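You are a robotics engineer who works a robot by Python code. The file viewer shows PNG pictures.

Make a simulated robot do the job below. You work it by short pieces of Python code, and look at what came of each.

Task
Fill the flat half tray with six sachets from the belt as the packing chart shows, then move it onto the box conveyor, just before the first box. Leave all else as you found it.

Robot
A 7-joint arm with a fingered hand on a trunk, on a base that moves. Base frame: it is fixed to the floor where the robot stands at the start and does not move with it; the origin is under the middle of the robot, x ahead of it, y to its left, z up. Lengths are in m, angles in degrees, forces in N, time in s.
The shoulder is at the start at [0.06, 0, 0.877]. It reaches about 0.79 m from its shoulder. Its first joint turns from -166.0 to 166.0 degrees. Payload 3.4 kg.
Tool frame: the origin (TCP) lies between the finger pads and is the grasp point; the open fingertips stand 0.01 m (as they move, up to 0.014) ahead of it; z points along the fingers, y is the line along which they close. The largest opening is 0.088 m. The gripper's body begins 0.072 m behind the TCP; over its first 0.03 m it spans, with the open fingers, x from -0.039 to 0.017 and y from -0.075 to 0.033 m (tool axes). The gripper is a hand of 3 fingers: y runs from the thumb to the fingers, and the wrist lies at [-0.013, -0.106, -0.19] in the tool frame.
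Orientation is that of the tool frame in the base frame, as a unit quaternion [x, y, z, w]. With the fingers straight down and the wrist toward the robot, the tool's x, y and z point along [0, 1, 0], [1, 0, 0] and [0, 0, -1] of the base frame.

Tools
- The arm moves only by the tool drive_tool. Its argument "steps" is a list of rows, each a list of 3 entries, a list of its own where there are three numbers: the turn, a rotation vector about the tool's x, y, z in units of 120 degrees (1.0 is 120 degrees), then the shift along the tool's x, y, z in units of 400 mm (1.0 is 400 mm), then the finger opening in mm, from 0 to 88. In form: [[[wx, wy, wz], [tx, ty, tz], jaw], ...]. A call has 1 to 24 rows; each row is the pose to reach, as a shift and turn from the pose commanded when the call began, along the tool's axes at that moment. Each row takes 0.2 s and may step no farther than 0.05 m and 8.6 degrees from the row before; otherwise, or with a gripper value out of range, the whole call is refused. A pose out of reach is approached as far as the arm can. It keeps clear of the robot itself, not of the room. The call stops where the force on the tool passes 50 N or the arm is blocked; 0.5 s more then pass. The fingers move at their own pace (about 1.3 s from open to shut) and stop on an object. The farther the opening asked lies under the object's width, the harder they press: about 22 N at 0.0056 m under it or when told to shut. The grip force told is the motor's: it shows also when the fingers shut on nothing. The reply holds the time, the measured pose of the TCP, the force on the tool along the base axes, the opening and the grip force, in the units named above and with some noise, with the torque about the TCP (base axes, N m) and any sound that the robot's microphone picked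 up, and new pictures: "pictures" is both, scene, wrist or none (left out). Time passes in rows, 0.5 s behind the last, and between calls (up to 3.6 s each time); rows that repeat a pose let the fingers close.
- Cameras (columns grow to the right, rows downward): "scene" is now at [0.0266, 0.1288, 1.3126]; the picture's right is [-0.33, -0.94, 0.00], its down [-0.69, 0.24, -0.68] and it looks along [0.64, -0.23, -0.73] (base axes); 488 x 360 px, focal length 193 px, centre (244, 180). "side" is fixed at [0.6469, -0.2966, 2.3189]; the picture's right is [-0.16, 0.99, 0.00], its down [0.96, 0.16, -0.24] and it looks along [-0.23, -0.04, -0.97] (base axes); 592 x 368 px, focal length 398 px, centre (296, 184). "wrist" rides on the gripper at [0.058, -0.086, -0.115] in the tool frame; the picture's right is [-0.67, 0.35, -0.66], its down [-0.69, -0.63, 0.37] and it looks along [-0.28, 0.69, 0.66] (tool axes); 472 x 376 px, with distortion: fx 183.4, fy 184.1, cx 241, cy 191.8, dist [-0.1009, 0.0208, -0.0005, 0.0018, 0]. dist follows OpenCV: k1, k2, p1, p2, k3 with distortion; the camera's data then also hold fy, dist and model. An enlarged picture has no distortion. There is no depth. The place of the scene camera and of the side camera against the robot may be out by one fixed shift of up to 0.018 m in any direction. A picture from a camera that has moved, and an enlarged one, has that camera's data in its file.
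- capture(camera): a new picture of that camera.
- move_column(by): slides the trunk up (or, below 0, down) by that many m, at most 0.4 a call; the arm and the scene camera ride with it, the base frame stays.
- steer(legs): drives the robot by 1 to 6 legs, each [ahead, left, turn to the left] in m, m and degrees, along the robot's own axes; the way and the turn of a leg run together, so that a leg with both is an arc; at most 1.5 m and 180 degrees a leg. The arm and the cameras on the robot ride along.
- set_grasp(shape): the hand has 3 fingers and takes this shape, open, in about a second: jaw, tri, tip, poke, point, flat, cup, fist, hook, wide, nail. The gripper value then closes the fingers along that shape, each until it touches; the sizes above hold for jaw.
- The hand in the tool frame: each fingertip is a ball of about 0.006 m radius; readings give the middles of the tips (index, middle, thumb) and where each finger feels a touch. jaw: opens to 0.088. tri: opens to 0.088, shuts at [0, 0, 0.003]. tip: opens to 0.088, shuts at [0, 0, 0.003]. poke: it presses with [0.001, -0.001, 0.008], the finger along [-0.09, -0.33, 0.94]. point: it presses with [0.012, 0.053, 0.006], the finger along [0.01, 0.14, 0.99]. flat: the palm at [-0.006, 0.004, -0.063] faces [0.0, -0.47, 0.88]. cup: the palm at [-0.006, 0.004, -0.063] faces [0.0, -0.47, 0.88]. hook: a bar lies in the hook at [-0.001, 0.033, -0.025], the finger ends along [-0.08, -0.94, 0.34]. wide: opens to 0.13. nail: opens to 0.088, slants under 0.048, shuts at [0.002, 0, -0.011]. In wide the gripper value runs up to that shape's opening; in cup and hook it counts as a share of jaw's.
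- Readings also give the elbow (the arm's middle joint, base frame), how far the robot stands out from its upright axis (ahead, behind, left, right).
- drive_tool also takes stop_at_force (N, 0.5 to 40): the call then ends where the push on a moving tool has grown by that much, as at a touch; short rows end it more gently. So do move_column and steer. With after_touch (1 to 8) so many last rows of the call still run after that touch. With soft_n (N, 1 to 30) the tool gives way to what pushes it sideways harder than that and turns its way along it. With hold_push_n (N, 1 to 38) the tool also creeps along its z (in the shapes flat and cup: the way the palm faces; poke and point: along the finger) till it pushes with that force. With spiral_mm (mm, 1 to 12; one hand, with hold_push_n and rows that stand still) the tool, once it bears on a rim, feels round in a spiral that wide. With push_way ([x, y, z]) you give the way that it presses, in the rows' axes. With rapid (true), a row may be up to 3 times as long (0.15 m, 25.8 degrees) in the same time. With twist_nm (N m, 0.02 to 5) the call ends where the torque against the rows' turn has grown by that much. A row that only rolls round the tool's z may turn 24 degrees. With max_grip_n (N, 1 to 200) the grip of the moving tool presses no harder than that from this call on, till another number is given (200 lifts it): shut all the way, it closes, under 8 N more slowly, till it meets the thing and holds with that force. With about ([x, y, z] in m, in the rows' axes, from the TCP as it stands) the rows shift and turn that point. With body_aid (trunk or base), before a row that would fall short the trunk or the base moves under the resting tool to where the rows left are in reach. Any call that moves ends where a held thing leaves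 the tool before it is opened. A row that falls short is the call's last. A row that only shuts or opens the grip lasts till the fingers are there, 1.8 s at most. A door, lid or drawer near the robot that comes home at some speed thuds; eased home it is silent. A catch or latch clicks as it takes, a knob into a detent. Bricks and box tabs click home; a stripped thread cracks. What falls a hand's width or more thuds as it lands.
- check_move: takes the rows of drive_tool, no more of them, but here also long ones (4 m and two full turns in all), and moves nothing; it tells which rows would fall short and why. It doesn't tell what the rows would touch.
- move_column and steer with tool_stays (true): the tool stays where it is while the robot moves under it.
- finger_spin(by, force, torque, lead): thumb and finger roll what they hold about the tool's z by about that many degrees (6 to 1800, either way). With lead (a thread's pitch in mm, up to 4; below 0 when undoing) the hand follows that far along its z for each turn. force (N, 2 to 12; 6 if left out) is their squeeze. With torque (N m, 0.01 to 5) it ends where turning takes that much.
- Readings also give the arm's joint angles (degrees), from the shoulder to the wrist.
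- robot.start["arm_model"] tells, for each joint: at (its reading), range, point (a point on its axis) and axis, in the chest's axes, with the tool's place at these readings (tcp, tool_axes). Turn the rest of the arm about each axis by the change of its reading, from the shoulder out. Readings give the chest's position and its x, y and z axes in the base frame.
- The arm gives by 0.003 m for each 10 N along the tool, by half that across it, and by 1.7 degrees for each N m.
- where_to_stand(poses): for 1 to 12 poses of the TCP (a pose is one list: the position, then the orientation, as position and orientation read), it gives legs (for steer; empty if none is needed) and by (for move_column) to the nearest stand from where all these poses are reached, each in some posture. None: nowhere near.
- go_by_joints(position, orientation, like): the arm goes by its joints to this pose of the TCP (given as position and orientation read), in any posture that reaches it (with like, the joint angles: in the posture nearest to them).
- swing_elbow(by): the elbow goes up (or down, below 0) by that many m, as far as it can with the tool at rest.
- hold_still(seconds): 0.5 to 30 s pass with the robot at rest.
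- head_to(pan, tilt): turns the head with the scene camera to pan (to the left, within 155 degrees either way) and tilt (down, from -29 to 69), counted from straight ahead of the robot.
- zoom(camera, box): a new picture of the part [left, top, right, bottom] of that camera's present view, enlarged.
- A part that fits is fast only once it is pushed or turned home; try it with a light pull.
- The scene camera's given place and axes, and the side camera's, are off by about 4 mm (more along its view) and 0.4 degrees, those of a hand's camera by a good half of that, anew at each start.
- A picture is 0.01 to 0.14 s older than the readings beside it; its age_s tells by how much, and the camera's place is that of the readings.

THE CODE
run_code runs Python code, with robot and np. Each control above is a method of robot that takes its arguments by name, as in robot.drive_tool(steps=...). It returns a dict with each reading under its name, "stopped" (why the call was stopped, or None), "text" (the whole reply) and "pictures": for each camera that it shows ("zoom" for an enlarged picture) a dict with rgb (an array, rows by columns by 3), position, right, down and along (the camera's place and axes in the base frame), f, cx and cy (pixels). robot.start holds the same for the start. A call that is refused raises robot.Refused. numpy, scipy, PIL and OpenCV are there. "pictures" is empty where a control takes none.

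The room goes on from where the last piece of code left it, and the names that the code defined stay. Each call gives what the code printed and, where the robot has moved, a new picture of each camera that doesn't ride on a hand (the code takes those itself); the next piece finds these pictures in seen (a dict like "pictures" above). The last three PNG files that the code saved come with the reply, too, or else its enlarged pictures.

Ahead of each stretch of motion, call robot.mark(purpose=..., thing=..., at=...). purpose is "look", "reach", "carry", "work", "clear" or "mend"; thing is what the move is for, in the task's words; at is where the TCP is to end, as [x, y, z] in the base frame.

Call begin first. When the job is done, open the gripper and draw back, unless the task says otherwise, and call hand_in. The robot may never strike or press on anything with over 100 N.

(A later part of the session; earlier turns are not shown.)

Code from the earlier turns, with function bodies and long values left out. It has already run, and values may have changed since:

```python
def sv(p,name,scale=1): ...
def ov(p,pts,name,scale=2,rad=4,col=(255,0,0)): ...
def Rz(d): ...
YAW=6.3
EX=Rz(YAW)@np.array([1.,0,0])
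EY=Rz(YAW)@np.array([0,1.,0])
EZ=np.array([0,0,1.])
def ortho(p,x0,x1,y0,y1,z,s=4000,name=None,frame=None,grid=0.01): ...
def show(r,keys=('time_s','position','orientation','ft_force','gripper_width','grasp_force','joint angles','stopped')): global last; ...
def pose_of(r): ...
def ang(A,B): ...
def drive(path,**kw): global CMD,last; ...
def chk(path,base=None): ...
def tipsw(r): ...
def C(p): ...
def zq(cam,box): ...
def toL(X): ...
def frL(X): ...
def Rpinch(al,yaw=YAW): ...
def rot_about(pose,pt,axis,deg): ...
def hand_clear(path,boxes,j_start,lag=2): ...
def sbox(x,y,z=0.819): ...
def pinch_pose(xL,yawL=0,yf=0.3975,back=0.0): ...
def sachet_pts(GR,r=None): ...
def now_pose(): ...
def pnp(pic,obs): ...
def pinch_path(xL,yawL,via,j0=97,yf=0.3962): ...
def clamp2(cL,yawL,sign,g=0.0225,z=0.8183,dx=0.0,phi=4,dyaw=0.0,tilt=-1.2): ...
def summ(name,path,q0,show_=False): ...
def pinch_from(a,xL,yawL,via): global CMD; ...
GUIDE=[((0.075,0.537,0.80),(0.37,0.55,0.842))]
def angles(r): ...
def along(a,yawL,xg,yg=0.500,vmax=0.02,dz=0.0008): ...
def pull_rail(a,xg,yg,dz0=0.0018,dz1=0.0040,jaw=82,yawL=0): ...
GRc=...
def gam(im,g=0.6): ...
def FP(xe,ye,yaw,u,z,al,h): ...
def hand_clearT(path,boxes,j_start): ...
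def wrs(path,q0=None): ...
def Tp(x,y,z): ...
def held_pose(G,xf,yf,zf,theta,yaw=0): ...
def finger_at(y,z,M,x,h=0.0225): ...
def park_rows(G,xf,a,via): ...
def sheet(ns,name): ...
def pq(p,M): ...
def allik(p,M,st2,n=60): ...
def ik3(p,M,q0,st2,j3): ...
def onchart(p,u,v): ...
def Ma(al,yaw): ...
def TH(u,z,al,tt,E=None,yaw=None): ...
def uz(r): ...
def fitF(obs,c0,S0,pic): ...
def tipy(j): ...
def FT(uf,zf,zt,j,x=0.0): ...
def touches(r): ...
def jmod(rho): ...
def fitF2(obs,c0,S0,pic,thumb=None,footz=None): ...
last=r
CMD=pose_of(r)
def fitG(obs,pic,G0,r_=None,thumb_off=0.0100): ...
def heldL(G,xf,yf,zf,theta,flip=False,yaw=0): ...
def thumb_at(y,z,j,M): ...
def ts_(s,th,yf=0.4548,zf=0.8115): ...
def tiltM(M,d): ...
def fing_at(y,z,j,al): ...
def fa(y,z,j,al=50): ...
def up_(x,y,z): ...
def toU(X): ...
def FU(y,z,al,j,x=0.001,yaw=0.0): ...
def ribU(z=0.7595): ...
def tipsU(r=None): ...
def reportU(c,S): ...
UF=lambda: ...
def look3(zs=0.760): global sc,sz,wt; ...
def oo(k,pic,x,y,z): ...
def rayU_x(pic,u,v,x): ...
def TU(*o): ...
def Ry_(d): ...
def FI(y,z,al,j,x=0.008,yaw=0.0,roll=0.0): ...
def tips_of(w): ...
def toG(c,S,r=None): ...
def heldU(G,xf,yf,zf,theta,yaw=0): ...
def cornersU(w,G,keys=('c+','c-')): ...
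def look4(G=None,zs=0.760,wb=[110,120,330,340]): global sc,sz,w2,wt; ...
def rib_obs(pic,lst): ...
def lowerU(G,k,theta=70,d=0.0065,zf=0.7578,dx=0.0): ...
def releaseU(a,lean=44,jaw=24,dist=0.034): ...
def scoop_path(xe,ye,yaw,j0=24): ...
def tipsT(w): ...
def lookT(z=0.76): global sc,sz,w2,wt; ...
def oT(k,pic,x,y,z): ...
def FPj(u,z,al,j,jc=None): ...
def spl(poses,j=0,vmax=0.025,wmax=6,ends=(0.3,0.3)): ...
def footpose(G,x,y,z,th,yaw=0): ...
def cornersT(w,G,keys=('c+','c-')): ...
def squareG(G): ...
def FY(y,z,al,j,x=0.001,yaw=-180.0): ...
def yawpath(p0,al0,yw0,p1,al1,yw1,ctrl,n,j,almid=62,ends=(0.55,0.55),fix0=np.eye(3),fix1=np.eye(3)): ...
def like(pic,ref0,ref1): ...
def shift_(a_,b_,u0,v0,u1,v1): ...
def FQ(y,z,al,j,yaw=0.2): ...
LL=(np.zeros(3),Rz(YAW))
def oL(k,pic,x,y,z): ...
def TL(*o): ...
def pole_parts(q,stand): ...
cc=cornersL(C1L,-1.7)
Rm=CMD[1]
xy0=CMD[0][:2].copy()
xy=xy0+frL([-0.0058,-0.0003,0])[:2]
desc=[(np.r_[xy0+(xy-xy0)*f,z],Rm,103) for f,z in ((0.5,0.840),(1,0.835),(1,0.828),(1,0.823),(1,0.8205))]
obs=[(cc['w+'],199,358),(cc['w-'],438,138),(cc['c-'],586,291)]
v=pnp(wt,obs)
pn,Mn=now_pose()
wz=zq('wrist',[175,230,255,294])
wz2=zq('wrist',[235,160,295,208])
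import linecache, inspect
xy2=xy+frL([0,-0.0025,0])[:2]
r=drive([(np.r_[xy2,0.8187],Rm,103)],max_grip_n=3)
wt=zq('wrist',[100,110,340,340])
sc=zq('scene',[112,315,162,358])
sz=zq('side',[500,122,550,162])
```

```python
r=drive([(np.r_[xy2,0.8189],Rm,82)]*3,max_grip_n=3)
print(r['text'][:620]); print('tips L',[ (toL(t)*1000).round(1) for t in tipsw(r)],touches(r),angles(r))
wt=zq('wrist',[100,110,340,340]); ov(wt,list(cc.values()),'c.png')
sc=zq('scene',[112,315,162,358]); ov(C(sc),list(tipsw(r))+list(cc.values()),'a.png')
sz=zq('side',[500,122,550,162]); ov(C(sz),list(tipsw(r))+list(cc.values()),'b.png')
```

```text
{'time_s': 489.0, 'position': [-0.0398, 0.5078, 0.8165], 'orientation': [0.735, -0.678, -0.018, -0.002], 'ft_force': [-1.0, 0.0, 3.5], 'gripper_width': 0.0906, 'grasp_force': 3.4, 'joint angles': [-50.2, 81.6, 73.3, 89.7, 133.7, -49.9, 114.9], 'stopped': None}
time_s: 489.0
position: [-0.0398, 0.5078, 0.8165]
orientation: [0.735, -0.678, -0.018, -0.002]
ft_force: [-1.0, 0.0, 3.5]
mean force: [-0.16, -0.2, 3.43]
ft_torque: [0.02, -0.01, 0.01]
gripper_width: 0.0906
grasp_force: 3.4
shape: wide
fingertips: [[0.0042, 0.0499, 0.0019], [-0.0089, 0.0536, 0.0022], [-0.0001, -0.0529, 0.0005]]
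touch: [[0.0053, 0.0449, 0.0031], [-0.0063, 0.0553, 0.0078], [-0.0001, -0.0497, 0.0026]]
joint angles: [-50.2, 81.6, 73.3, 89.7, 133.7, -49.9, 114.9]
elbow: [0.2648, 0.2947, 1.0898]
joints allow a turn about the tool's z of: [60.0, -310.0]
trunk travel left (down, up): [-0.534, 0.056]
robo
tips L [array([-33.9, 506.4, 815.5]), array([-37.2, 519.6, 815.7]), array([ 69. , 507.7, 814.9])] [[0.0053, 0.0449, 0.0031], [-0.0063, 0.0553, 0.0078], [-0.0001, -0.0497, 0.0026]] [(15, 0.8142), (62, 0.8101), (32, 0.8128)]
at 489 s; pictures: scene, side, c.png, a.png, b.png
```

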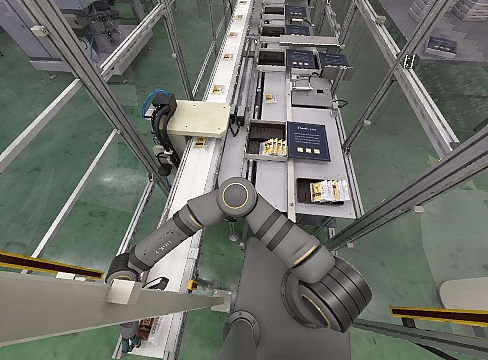

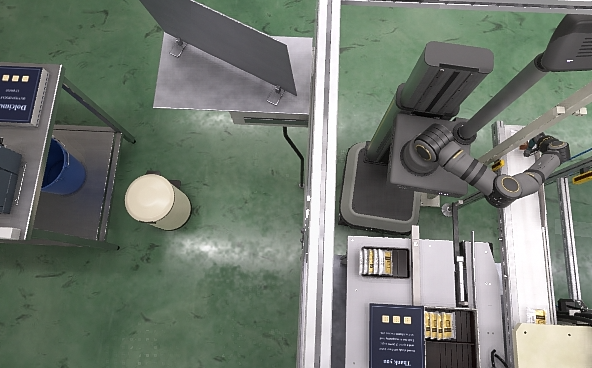

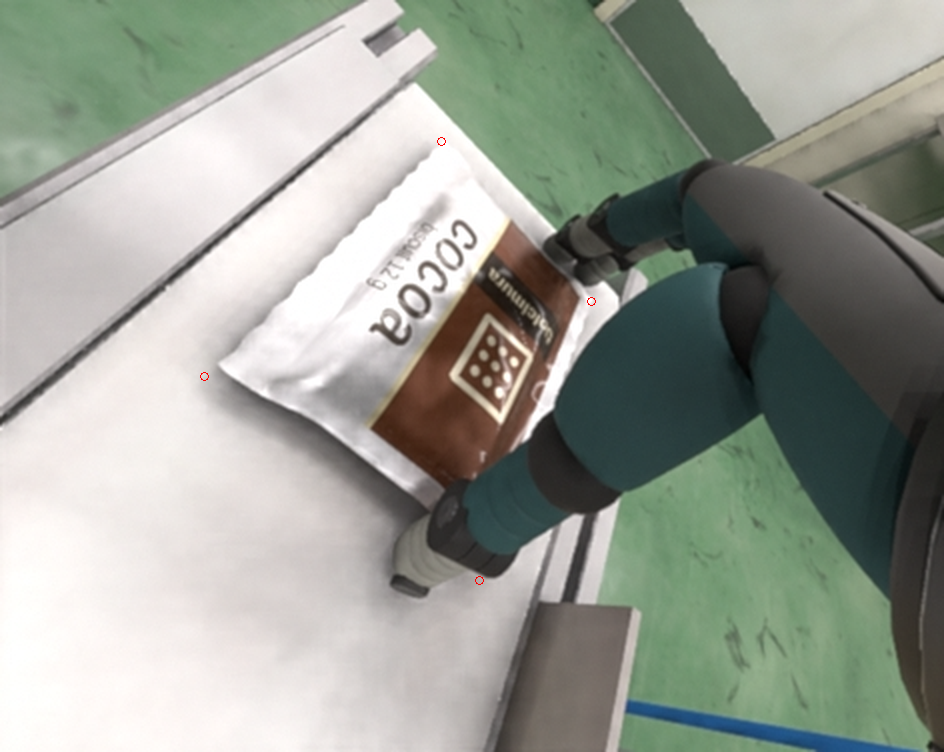

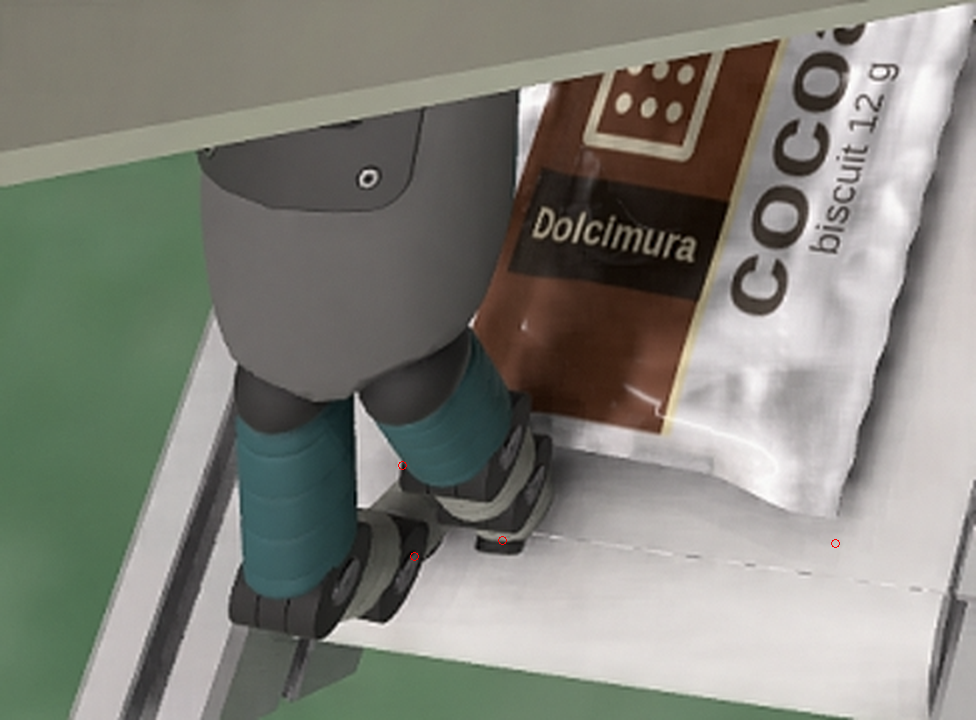

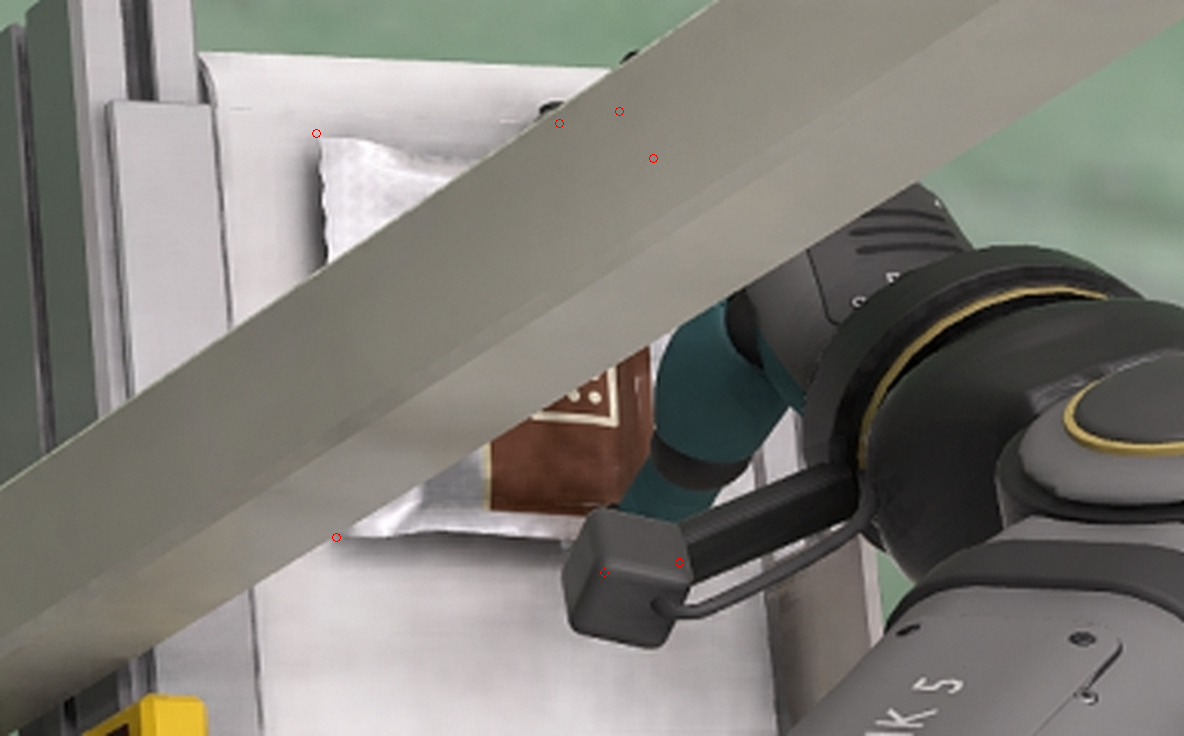

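```python
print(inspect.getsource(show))
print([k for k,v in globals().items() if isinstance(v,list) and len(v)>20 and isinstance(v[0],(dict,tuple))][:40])
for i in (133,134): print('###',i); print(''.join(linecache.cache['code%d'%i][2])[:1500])
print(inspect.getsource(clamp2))
al6=along(CMD,-1.7,0.328); print(len(al6)); print(np.array([toL(w[0]) for w in al6]).round(4))
summ('along',al6,np.array(last['joint angles'])); print(hand_clear(al6,GUIDE+[((0.11,0.385,0.8),(0.14,0.41,0.85)),((0.11,0.555,0.8),(0.14,0.59,0.86))],90))
```

```text
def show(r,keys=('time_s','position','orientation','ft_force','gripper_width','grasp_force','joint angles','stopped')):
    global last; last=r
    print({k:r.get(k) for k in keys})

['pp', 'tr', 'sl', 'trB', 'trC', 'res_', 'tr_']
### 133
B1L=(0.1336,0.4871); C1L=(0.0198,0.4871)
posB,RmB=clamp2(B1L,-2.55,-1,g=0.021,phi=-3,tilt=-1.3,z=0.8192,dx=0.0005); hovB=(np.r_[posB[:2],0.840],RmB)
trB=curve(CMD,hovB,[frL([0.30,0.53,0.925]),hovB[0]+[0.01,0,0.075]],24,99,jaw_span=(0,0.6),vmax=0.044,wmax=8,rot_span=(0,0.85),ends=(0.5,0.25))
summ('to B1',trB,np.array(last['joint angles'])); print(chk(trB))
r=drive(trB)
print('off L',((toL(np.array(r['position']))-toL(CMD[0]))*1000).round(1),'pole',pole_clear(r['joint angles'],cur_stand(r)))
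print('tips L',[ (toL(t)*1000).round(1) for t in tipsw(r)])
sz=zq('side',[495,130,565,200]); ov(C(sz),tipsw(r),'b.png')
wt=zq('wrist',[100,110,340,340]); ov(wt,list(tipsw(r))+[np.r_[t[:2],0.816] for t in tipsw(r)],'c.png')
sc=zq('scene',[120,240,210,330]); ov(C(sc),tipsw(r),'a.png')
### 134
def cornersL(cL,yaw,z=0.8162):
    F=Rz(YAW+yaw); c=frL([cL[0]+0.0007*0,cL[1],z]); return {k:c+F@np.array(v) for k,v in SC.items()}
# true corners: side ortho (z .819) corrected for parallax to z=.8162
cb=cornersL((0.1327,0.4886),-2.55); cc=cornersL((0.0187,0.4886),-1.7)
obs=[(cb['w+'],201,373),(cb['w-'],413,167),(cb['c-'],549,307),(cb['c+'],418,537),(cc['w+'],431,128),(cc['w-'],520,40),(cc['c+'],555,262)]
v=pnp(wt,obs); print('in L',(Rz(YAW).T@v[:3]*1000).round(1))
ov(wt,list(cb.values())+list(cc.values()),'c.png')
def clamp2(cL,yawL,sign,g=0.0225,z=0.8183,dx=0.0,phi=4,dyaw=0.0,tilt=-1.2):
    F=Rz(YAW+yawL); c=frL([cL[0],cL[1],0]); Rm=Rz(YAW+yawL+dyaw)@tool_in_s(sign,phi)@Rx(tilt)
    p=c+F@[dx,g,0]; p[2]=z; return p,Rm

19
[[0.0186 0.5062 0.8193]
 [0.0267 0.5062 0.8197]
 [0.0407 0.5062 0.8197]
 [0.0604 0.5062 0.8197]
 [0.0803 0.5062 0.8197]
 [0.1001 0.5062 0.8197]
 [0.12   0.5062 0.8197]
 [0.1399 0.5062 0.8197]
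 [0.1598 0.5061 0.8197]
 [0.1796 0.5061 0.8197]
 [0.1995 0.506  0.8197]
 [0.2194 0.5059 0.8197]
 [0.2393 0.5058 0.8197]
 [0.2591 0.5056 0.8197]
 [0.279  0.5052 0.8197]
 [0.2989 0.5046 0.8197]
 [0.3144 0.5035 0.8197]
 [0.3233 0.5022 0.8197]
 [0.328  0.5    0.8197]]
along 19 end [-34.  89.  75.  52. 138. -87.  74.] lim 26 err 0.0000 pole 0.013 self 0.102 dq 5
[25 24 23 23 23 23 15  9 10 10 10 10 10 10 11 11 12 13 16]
at 489 s; pictures: none, as the robot has not moved
```

```python
al6=[(np.r_[w[0][:2],np.interp(toL(w[0])[0],[0.015,0.03,0.13,0.33],[0.8197,0.8197,0.8183,0.8180])],w[1],82) for w in along(CMD,-1.7,0.328)]
robot.mark(purpose='work',thing='cocoa sachet 6: slide it over the belt edge',at=frL([0.330,0.4402,0.822]).tolist())
r=drive(al6,max_grip_n=3)
print(r['text'][:560]); print('tips L',[ (toL(t)*1000).round(1) for t in tipsw(r)],angles(r))
print('off L',((toL(np.array(r['position']))-toL(CMD[0]))*1000).round(1))
sz=zq('side',[490,185,560,245]); ortho(sz,0.25,0.42,0.40,0.55,0.819,s=6000,frame=LL,grid=0.005,name='b.png')
wt=zq('wrist',[100,110,340,340]); ov(wt,list(tipsw(r)),'c.png')
sc=zq('scene',[145,190,225,260]); ortho(sc,0.25,0.42,0.40,0.55,0.819,s=6000,frame=LL,grid=0.005,name='a.png')
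```

```text
{'time_s': 493.4, 'position': [0.2734, 0.5342, 0.8175], 'orientation': [0.742, -0.67, -0.021, 0.0], 'ft_force': [-2.4, -0.3, 5.8], 'gripper_width': 0.085, 'grasp_force': 3.3, 'joint angles': [-34.9, 88.4, 74.4, 50.9, 139.3, -87.1, 73.1], 'stopped': None}
time_s: 493.4
position: [0.2734, 0.5342, 0.8175]
orientation: [0.742, -0.67, -0.021, 0.0]
ft_force: [-2.4, -0.3, 5.8]
ft_torque: [0.05, 0.03, -0.03]
gripper_width: 0.085
grasp_force: 3.3
shape: wide
fingertips: [[0.0036, 0.0468, 0.0021], [-0.0101, 0.0505, 0.0036], [-0.001, -0.0498, 0.0013]]
touch: [[0.0051, 0.0418, 0.0043], [-0.0064, 0.0528, 0.0106], [-0.0009, -0.0471, 0.0042]]
joint angles: [-34.9, 88.4, 74.4, 50.9, 139.3, -87.1, 73.1]
elbow: [0.3211, 0.2484, 1.0581]
joints allow a turn about the tool's z of: [100.0, -20.0]
trunk travel left (down, up):
tips L [array([283.5, 497.8, 816.6]), array([279.9, 511.6, 815.6]), array([380.1, 501.6, 814.8])] [(25, 0.8142), (59, 0.8086), (45, 0.812)]
off L [ 2.4  1.  -0.5]
at 493 s; pictures: scene, side, b.png, c.png, a.png
```

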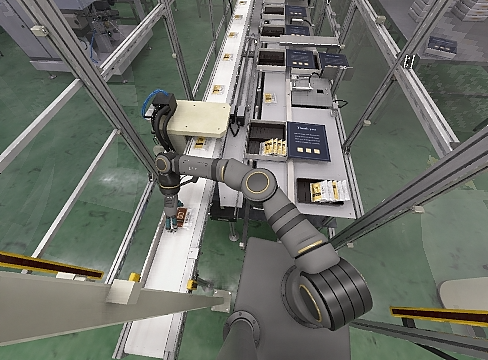

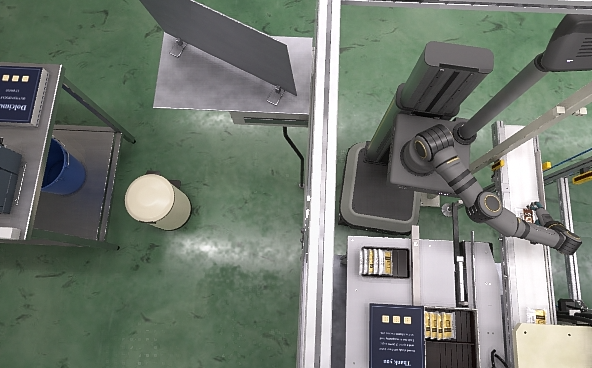

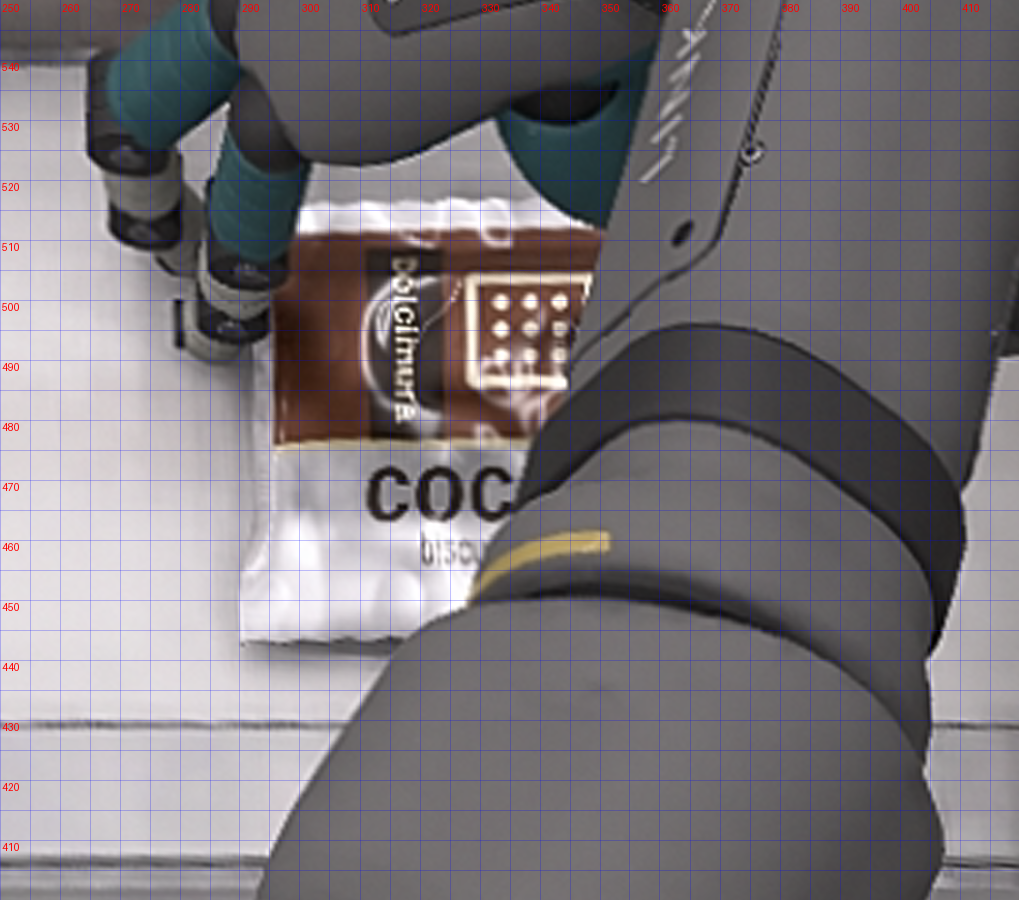

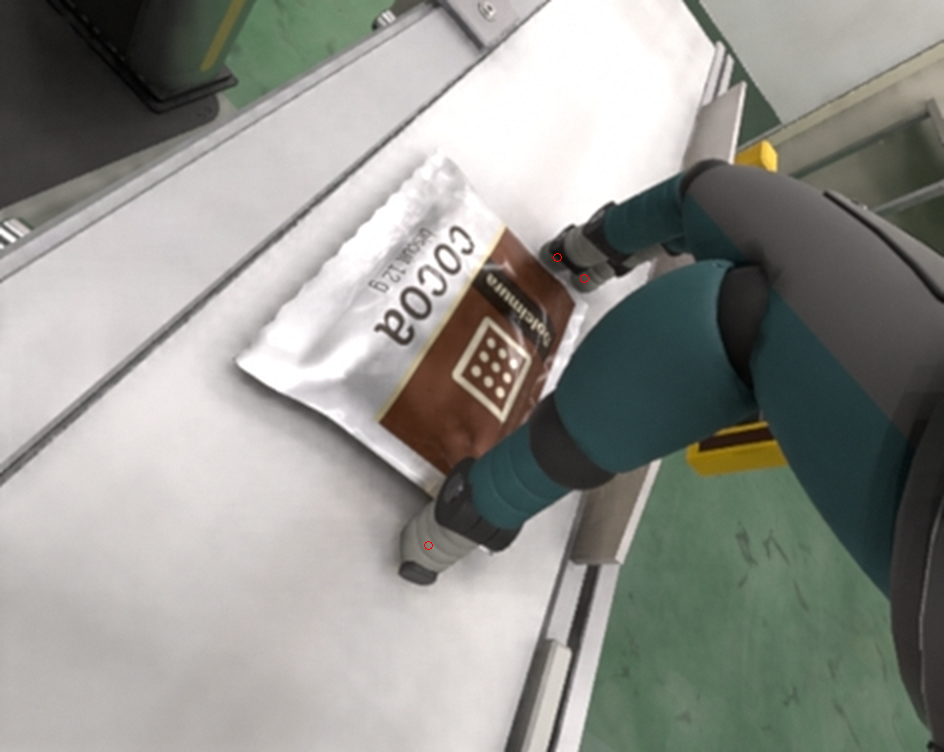

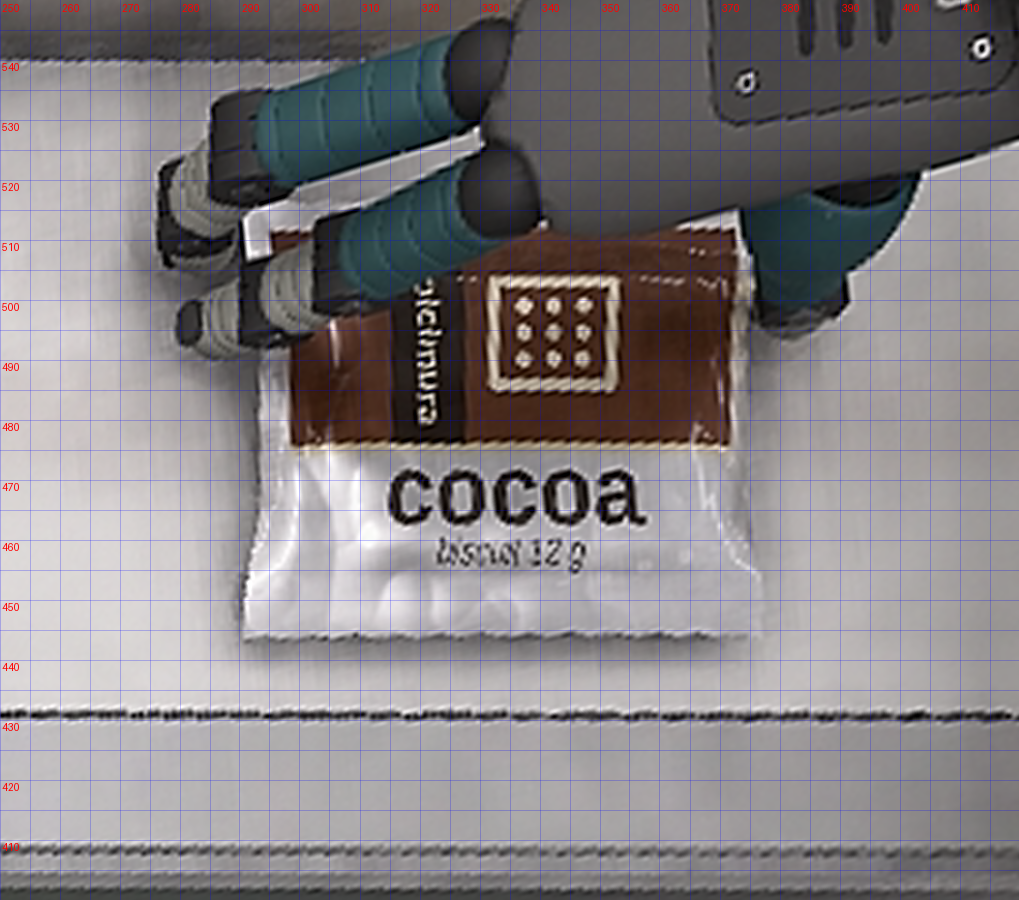

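```python
pl=pull_rail(CMD,0.330,0.4402,dz0=0.0016,dz1=0.0037)
print(np.array([toL(w[0]) for w in pl]).round(4))
r=drive(pl,max_grip_n=3)
print(r['text'][:560]); print('tips L',[ (toL(t)*1000).round(1) for t in tipsw(r)],angles(r))
print('off L',((toL(np.array(r['position']))-toL(CMD[0]))*1000).round(1))
sz=zq('side',[480,185,550,245]); ortho(sz,0.25,0.42,0.36,0.50,0.819,s=6000,frame=LL,grid=0.005,name='b.png')
wt=zq('wrist',[100,110,340,340]); ov(wt,list(tipsw(r)),'c.png')
sc=zq('scene',[155,190,225,250]); ortho(sc,0.25,0.42,0.36,0.50,0.819,s=6000,frame=LL,grid=0.005,name='a.png')
```

```text
[[0.3281 0.4971 0.8188]
 [0.3283 0.491  0.8196]
 [0.3286 0.4826 0.8196]
 [0.3289 0.4743 0.8196]
 [0.3291 0.4659 0.8198]
 [0.3294 0.4576 0.8205]
 [0.3297 0.4492 0.8213]
 [0.3299 0.4431 0.8217]
 [0.33   0.4402 0.8217]]
{'time_s': 495.7, 'position': [0.2819, 0.4755, 0.819], 'orientation': [0.745, -0.666, -0.019, -0.002], 'ft_force': [-0.3, 0.7, 1.6], 'gripper_width': 0.0803, 'grasp_force': 2.0, 'joint angles': [-18.9, 84.1, 74.7, 73.9, 138.9, -81.9, 76.4], 'stopped': None}
time_s: 495.7
position: [0.2819, 0.4755, 0.819]
orientation: [0.745, -0.666, -0.019, -0.002]
ft_force: [-0.3, 0.7, 1.6]
ft_torque: [-0.01, 0.01, 0.02]
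gripper_width: 0.0803
grasp_force: 2.0
shape: wide
fingertips: [[0.0051, 0.0466, 0.0023], [-0.0092, 0.0466, 0.0047], [-0.0011, -0.049, 0.0021]]
touch: [[0.0051, 0.0423, 0.0037], [-0.007, 0.048, 0.0082], [0.0001, -0.0439, 0.0021]]
joint angles: [-18.9, 84.1, 74.7, 73.9, 138.9, -81.9, 76.4]
elbow: [0.3609, 0.187, 1.0706]
joints allow a turn about the tool's z of: [100.0, -260.0]
trunk travel left (down, up):
tips L [array([285.7, 436.6, 817.6]), array([285.7, 450.9, 815.6]), array([381.3, 443. , 815.8])] [(19, 0.8161), (54, 0.8121), (-1, 0.8159)]
off L [ 2.4  1.5 -2.7]
at 496 s; pictures: scene, side, b.png, c.png, a.png
```

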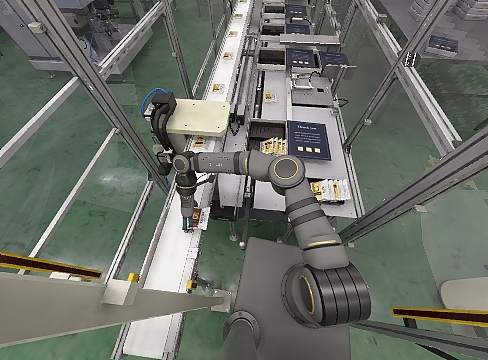

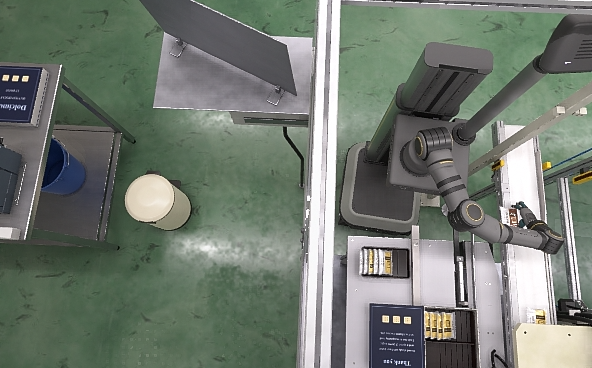

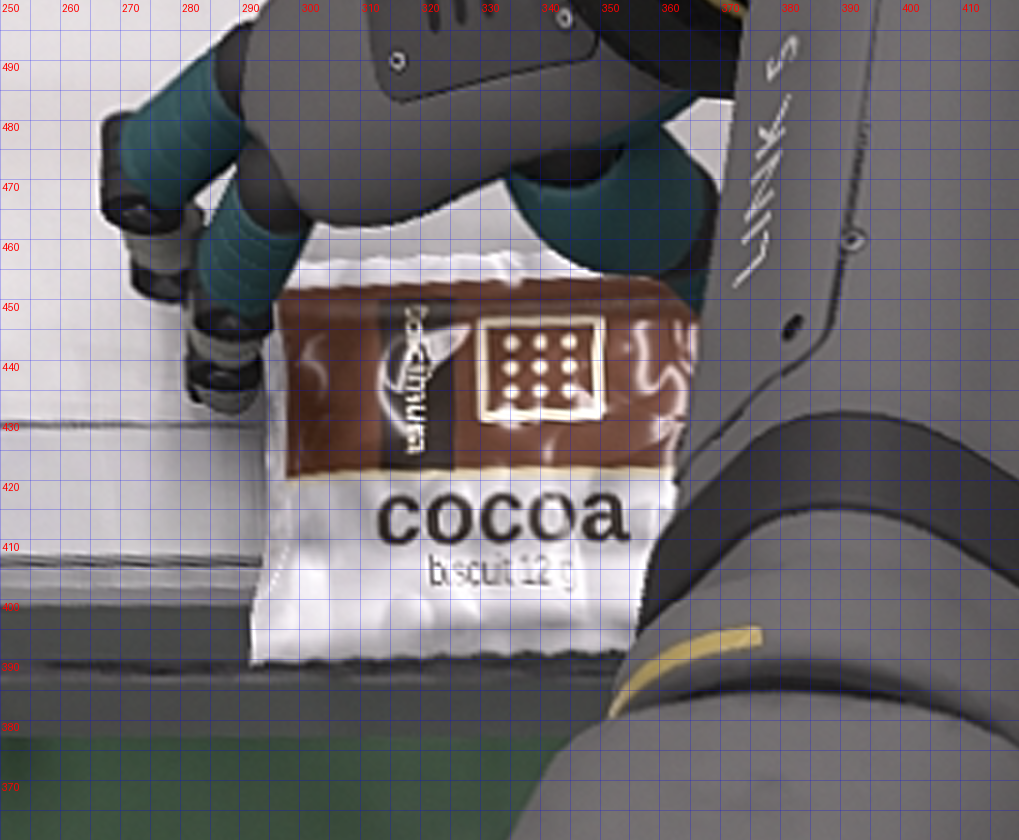

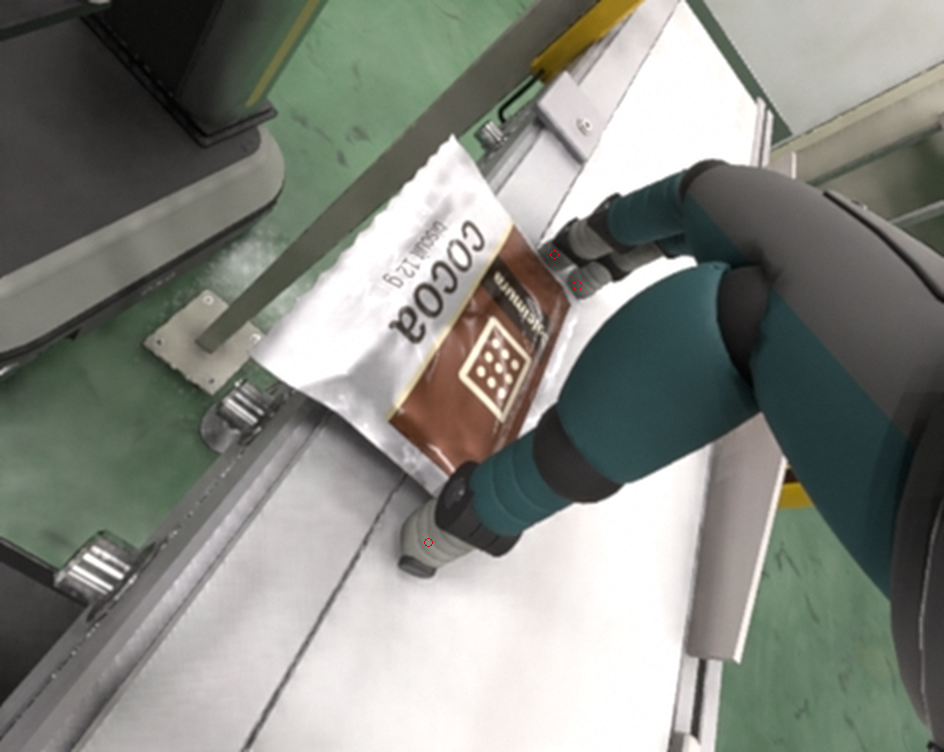

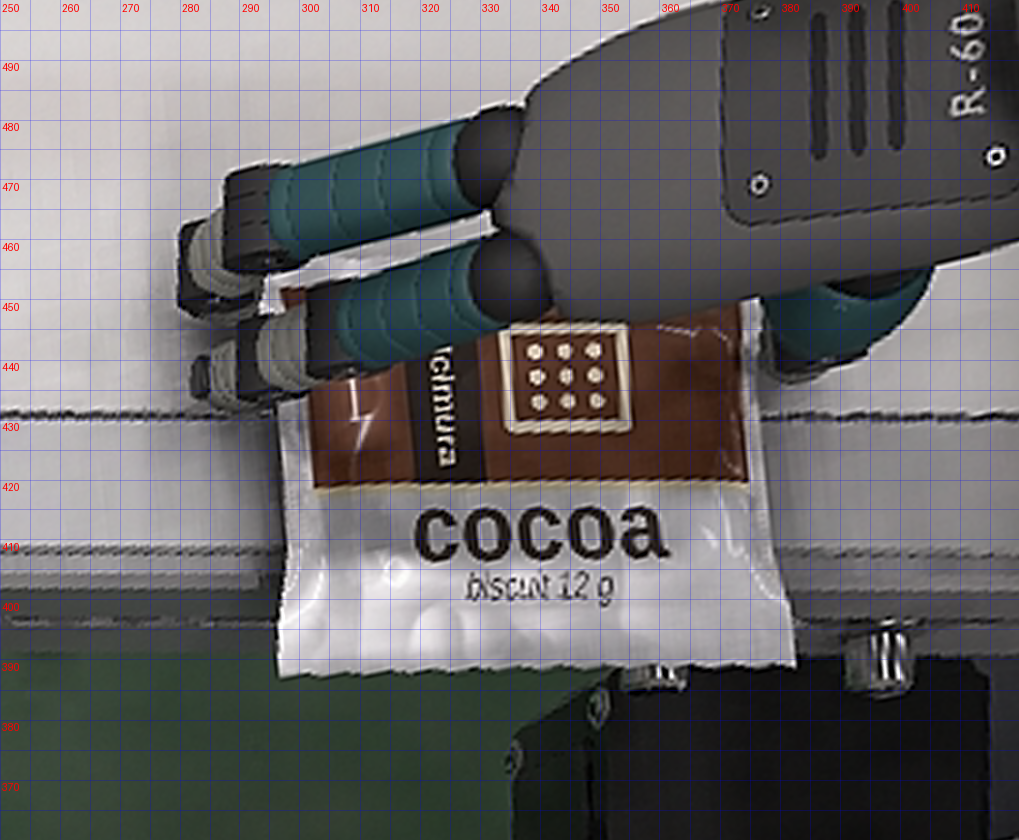

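```python
b=CMD
g=b[0]+b[1]@np.array([0.002,0,0.0025]); p1,M1=rot_about(b,g,EX,3.5); p1=p1-EY*0.001
rel=[(p1,M1,82),(p1,M1,100),(p1+EZ*0.009,M1,100),(p1+EZ*0.025,M1,100)]
pp=pinch_from(rel[-1],0.3355,0.0,[Rpinch(60,YAW-35)])
sb=[sbox(0.335,0.4205)]; BOLT3=[((0.366,0.385,0.775),(0.378,0.404,0.792))]
print(len(pp),hand_clear(pp,sb,100),hand_clear(pp,BOLT3,100))
print(chk(rel+pp[:-6])); qs=summ('pinch',rel+pp,np.array(last['joint angles']))
print(np.array([np.r_[toL(w[0]),w[2]] for w in pp]).round(4))
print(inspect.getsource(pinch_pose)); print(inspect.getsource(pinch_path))
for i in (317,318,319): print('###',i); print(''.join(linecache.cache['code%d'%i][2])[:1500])
```

```text
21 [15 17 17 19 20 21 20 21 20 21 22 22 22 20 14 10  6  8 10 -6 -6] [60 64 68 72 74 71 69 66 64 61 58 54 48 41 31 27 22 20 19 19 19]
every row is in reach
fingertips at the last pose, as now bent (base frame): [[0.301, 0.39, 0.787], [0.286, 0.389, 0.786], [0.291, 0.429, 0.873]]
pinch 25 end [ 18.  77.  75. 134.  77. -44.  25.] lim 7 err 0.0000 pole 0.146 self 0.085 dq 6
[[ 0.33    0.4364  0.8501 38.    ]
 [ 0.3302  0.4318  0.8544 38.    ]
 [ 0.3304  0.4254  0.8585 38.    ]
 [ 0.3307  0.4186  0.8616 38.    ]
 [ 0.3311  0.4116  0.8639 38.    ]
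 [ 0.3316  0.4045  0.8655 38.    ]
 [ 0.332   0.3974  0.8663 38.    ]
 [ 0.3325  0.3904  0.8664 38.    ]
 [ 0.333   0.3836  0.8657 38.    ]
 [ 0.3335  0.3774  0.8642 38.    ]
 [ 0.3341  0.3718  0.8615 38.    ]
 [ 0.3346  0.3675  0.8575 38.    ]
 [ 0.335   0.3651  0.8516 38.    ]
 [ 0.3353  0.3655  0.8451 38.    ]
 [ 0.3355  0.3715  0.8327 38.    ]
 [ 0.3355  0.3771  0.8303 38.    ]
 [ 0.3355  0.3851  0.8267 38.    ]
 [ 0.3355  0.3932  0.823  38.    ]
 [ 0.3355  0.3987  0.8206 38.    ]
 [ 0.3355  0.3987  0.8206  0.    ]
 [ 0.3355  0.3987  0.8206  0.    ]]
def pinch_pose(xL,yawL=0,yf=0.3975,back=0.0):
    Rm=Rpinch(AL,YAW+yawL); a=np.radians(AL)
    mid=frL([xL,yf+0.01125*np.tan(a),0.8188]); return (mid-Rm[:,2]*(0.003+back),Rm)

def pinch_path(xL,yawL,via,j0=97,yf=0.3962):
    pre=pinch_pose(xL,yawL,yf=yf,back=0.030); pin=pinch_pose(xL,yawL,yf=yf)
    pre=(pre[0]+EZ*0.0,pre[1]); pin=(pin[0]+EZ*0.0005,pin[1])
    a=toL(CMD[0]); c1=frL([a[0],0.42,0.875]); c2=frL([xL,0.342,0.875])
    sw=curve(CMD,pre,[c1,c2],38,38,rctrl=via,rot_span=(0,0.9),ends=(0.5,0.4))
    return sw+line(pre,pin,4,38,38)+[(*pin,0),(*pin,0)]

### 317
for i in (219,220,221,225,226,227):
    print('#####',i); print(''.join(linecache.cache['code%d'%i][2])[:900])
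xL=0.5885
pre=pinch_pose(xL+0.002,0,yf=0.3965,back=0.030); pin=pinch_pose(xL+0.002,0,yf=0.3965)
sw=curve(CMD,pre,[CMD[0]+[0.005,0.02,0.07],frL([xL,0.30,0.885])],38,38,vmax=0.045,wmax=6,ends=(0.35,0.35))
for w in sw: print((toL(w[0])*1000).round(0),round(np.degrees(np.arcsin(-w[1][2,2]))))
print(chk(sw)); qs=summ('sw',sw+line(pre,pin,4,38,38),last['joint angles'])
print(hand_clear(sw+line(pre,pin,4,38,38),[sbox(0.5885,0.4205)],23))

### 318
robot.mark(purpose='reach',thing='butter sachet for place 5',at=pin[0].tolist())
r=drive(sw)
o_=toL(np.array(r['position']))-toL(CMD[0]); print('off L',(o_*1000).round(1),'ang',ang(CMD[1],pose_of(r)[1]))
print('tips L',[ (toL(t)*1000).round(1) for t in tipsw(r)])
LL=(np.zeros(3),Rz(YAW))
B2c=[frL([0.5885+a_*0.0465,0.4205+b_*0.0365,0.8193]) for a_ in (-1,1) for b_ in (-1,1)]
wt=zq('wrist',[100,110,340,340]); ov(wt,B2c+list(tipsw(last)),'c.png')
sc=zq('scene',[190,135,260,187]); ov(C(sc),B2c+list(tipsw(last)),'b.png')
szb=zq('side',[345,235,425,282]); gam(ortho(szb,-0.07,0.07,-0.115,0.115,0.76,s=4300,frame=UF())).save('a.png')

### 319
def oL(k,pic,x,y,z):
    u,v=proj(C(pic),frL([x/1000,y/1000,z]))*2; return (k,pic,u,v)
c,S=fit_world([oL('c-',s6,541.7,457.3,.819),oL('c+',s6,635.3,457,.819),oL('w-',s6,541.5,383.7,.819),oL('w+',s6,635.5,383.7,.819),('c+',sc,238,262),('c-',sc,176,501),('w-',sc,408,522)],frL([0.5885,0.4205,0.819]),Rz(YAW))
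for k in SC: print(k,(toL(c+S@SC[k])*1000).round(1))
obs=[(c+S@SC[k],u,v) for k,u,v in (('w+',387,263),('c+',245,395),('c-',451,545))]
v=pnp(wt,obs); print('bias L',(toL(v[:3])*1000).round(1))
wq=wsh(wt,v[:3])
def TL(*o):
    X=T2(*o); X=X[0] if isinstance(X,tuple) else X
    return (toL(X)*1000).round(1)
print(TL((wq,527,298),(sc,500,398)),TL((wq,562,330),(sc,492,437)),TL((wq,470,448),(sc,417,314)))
at 496 s; pictures: scene, side
```

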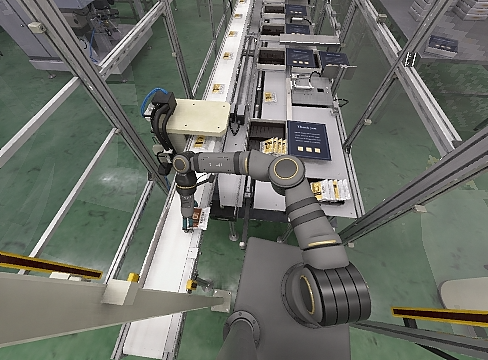

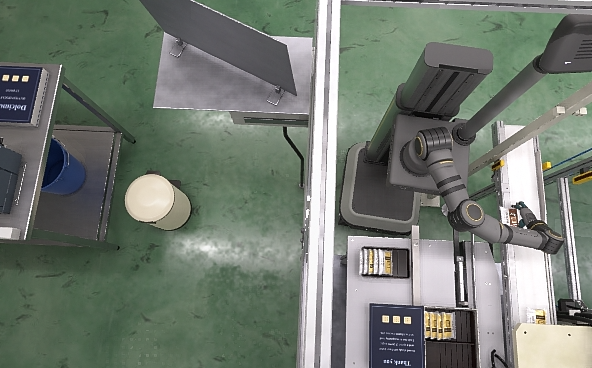

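```python
robot.mark(purpose='reach',thing='cocoa sachet 6: its overhanging edge',at=pp[-1][0].tolist())
r=drive(rel+pp[:-6],max_grip_n=3)
o_=toL(np.array(r['position']))-toL(CMD[0]); print('off L',(o_*1000).round(1),'ang',ang(CMD[1],pose_of(r)[1]))
print('tips L',[ (toL(t)*1000).round(1) for t in tipsw(r)])
sz=zq('side',[480,185,550,245]); ortho(sz,0.25,0.42,0.36,0.50,0.819,s=6000,frame=LL,grid=0.005,name='b.png')
wt=zq('wrist',[100,110,340,340]); ov(wt,tipsw(last),'c.png')
sc=zq('scene',[155,190,225,250]); ortho(sc,0.25,0.42,0.36,0.50,0.819,s=6000,frame=LL,grid=0.005,name='a.png')
```

```text
{'time_s': 504.8, 'position': [0.2969, 0.406, 0.8304], 'orientation': [0.843, 0.044, -0.029, -0.535], 'ft_force': [-0.5, -0.9, 0.1], 'gripper_width': 0.0374, 'grasp_force': 0.0, 'joint angles': [25.7, 74.5, 77.0, 138.5, 81.1, -43.2, 20.3], 'stopped': None}
off L [ 4.2 -0.6 -2.3] ang 0.33869673392034555
tips L [array([344.1, 364.3, 805.9]), array([331.2, 362.6, 806.6]), array([340.5, 384.5, 851.2])]
at 505 s; pictures: scene, side, b.png, c.png, a.png
```

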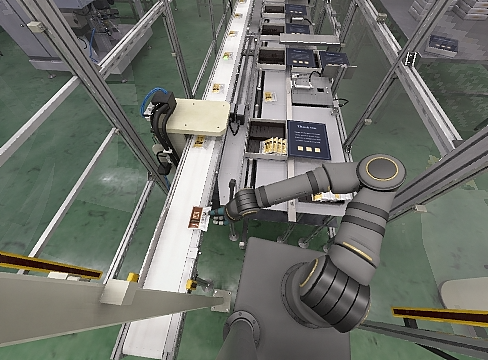

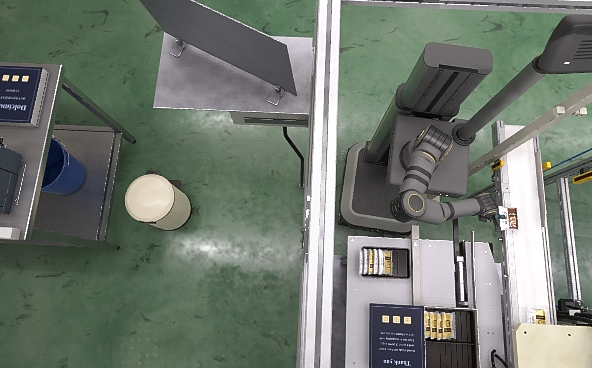

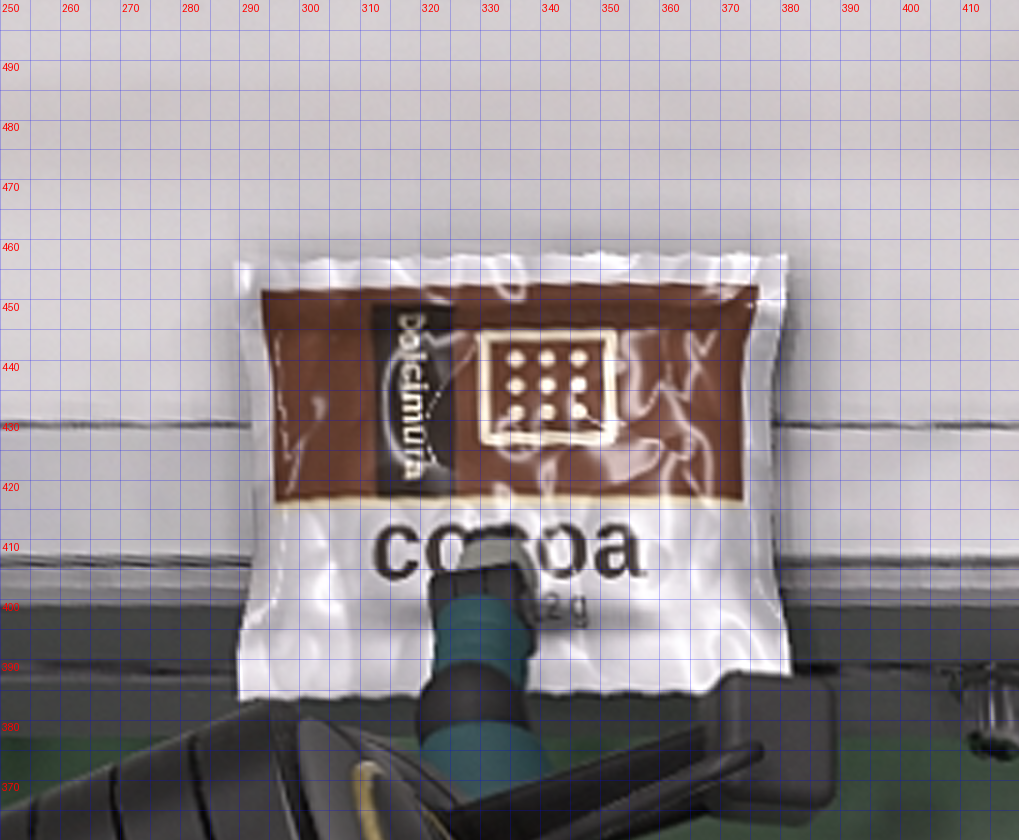

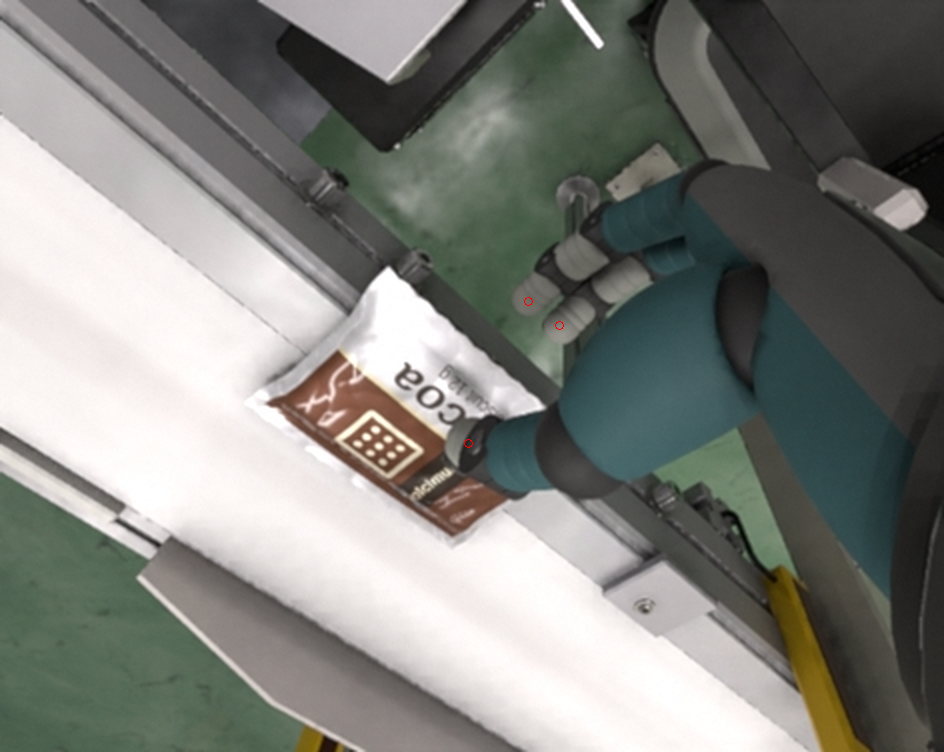

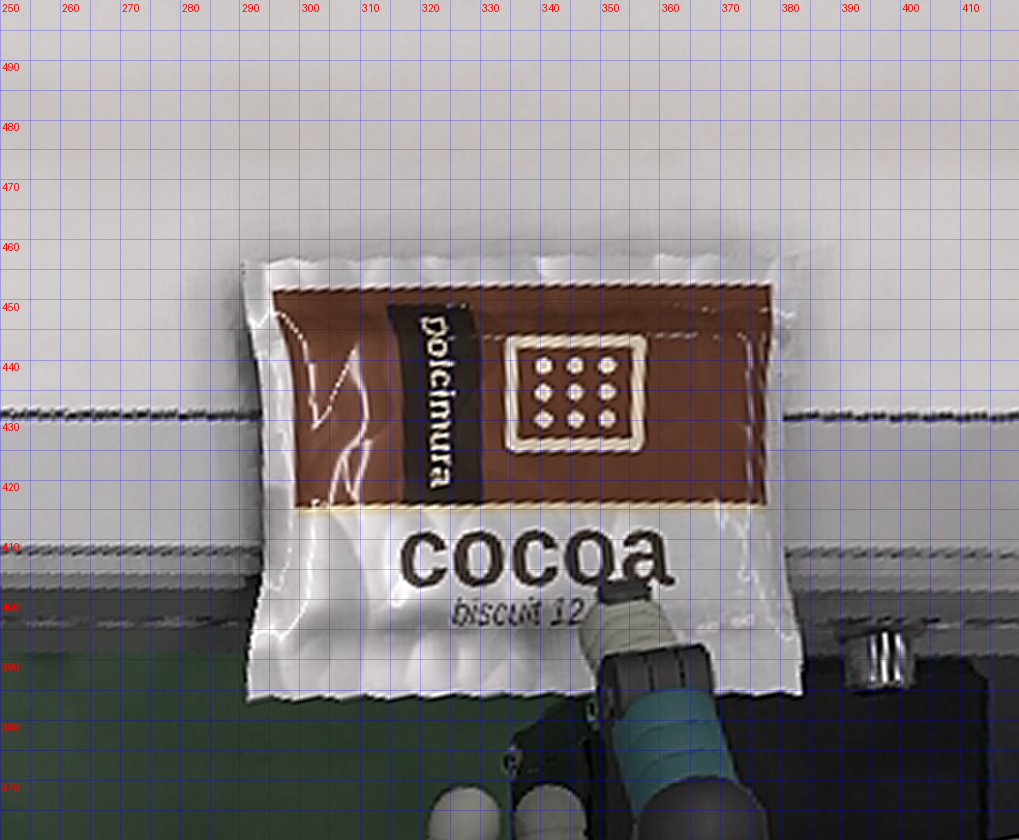

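```python
rest=[(w[0]-EZ*0.0004+EX*0.0015-EY*0.0004,w[1],w[2]) for w in pp[-6:]]
r=drive(rest,max_grip_n=4)
print(r['text'][:560]); print('tips L',[ (toL(t)*1000).round(1) for t in tipsw(r)],angles(r))
G=(np.array([-0.002,-0.0062,0.0205]),squareG((0,GRc[1]))[1])
wt=zq('wrist',[100,110,340,340]); ov(wt,sachet_pts(G),'c.png')
sz=zq('side',[480,185,550,245]); ortho(sz,0.25,0.42,0.36,0.50,0.819,s=6000,frame=LL,grid=0.005,name='b.png')
sc=zq('scene',[155,190,225,250]); ortho(sc,0.25,0.42,0.36,0.50,0.819,s=6000,frame=LL,grid=0.005,name='a.png')
```

```text
{'time_s': 508.0, 'position': [0.294, 0.4324, 0.8169], 'orientation': [0.845, 0.045, -0.03, -0.532], 'ft_force': [1.8, -4.5, 0.0], 'gripper_width': 0.0043, 'grasp_force': 4.0, 'joint angles': [18.4, 77.4, 74.3, 133.1, 77.7, -44.1, 23.4], 'stopped': None}
time_s: 508.0
position: [0.294, 0.4324, 0.8169]
orientation: [0.845, 0.045, -0.03, -0.532]
ft_force: [1.8, -4.5, 0.0]
mean force: [0.78, -5.72, 0.01]
ft_torque: [-0.07, 0.01, 0.07]
gripper_width: 0.0043
grasp_force: 4.0
shape: wide
fingertips: [[0.0051, 0.0065, 0.0043], [-0.0099, 0.0089, 0.004], [0.0, -0.0134, 0.0025]]
touch: [[0.0045, 0.0035, 0.0007], [-0.01, 0.0062, 0.0105], [0.0002, -0.0087, 0.0048]]
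joint angles: [18.4, 77.4, 74.3, 133.1, 77.7, -44.1, 23.4]
elbow: [0.3809, 0.0244, 1.1028]
joints allow a turn about the tool's z of: [140.0, -50.0]
trun
tips L [array([344.8, 398.6, 809.2]), array([329.7, 397.3, 807.2]), array([339.7, 405.6, 827.9])] [(-64, 0.8134), (3, 0.8068), (88, 0.8227)]
at 508 s; pictures: scene, side, c.png, b.png, a.png
```

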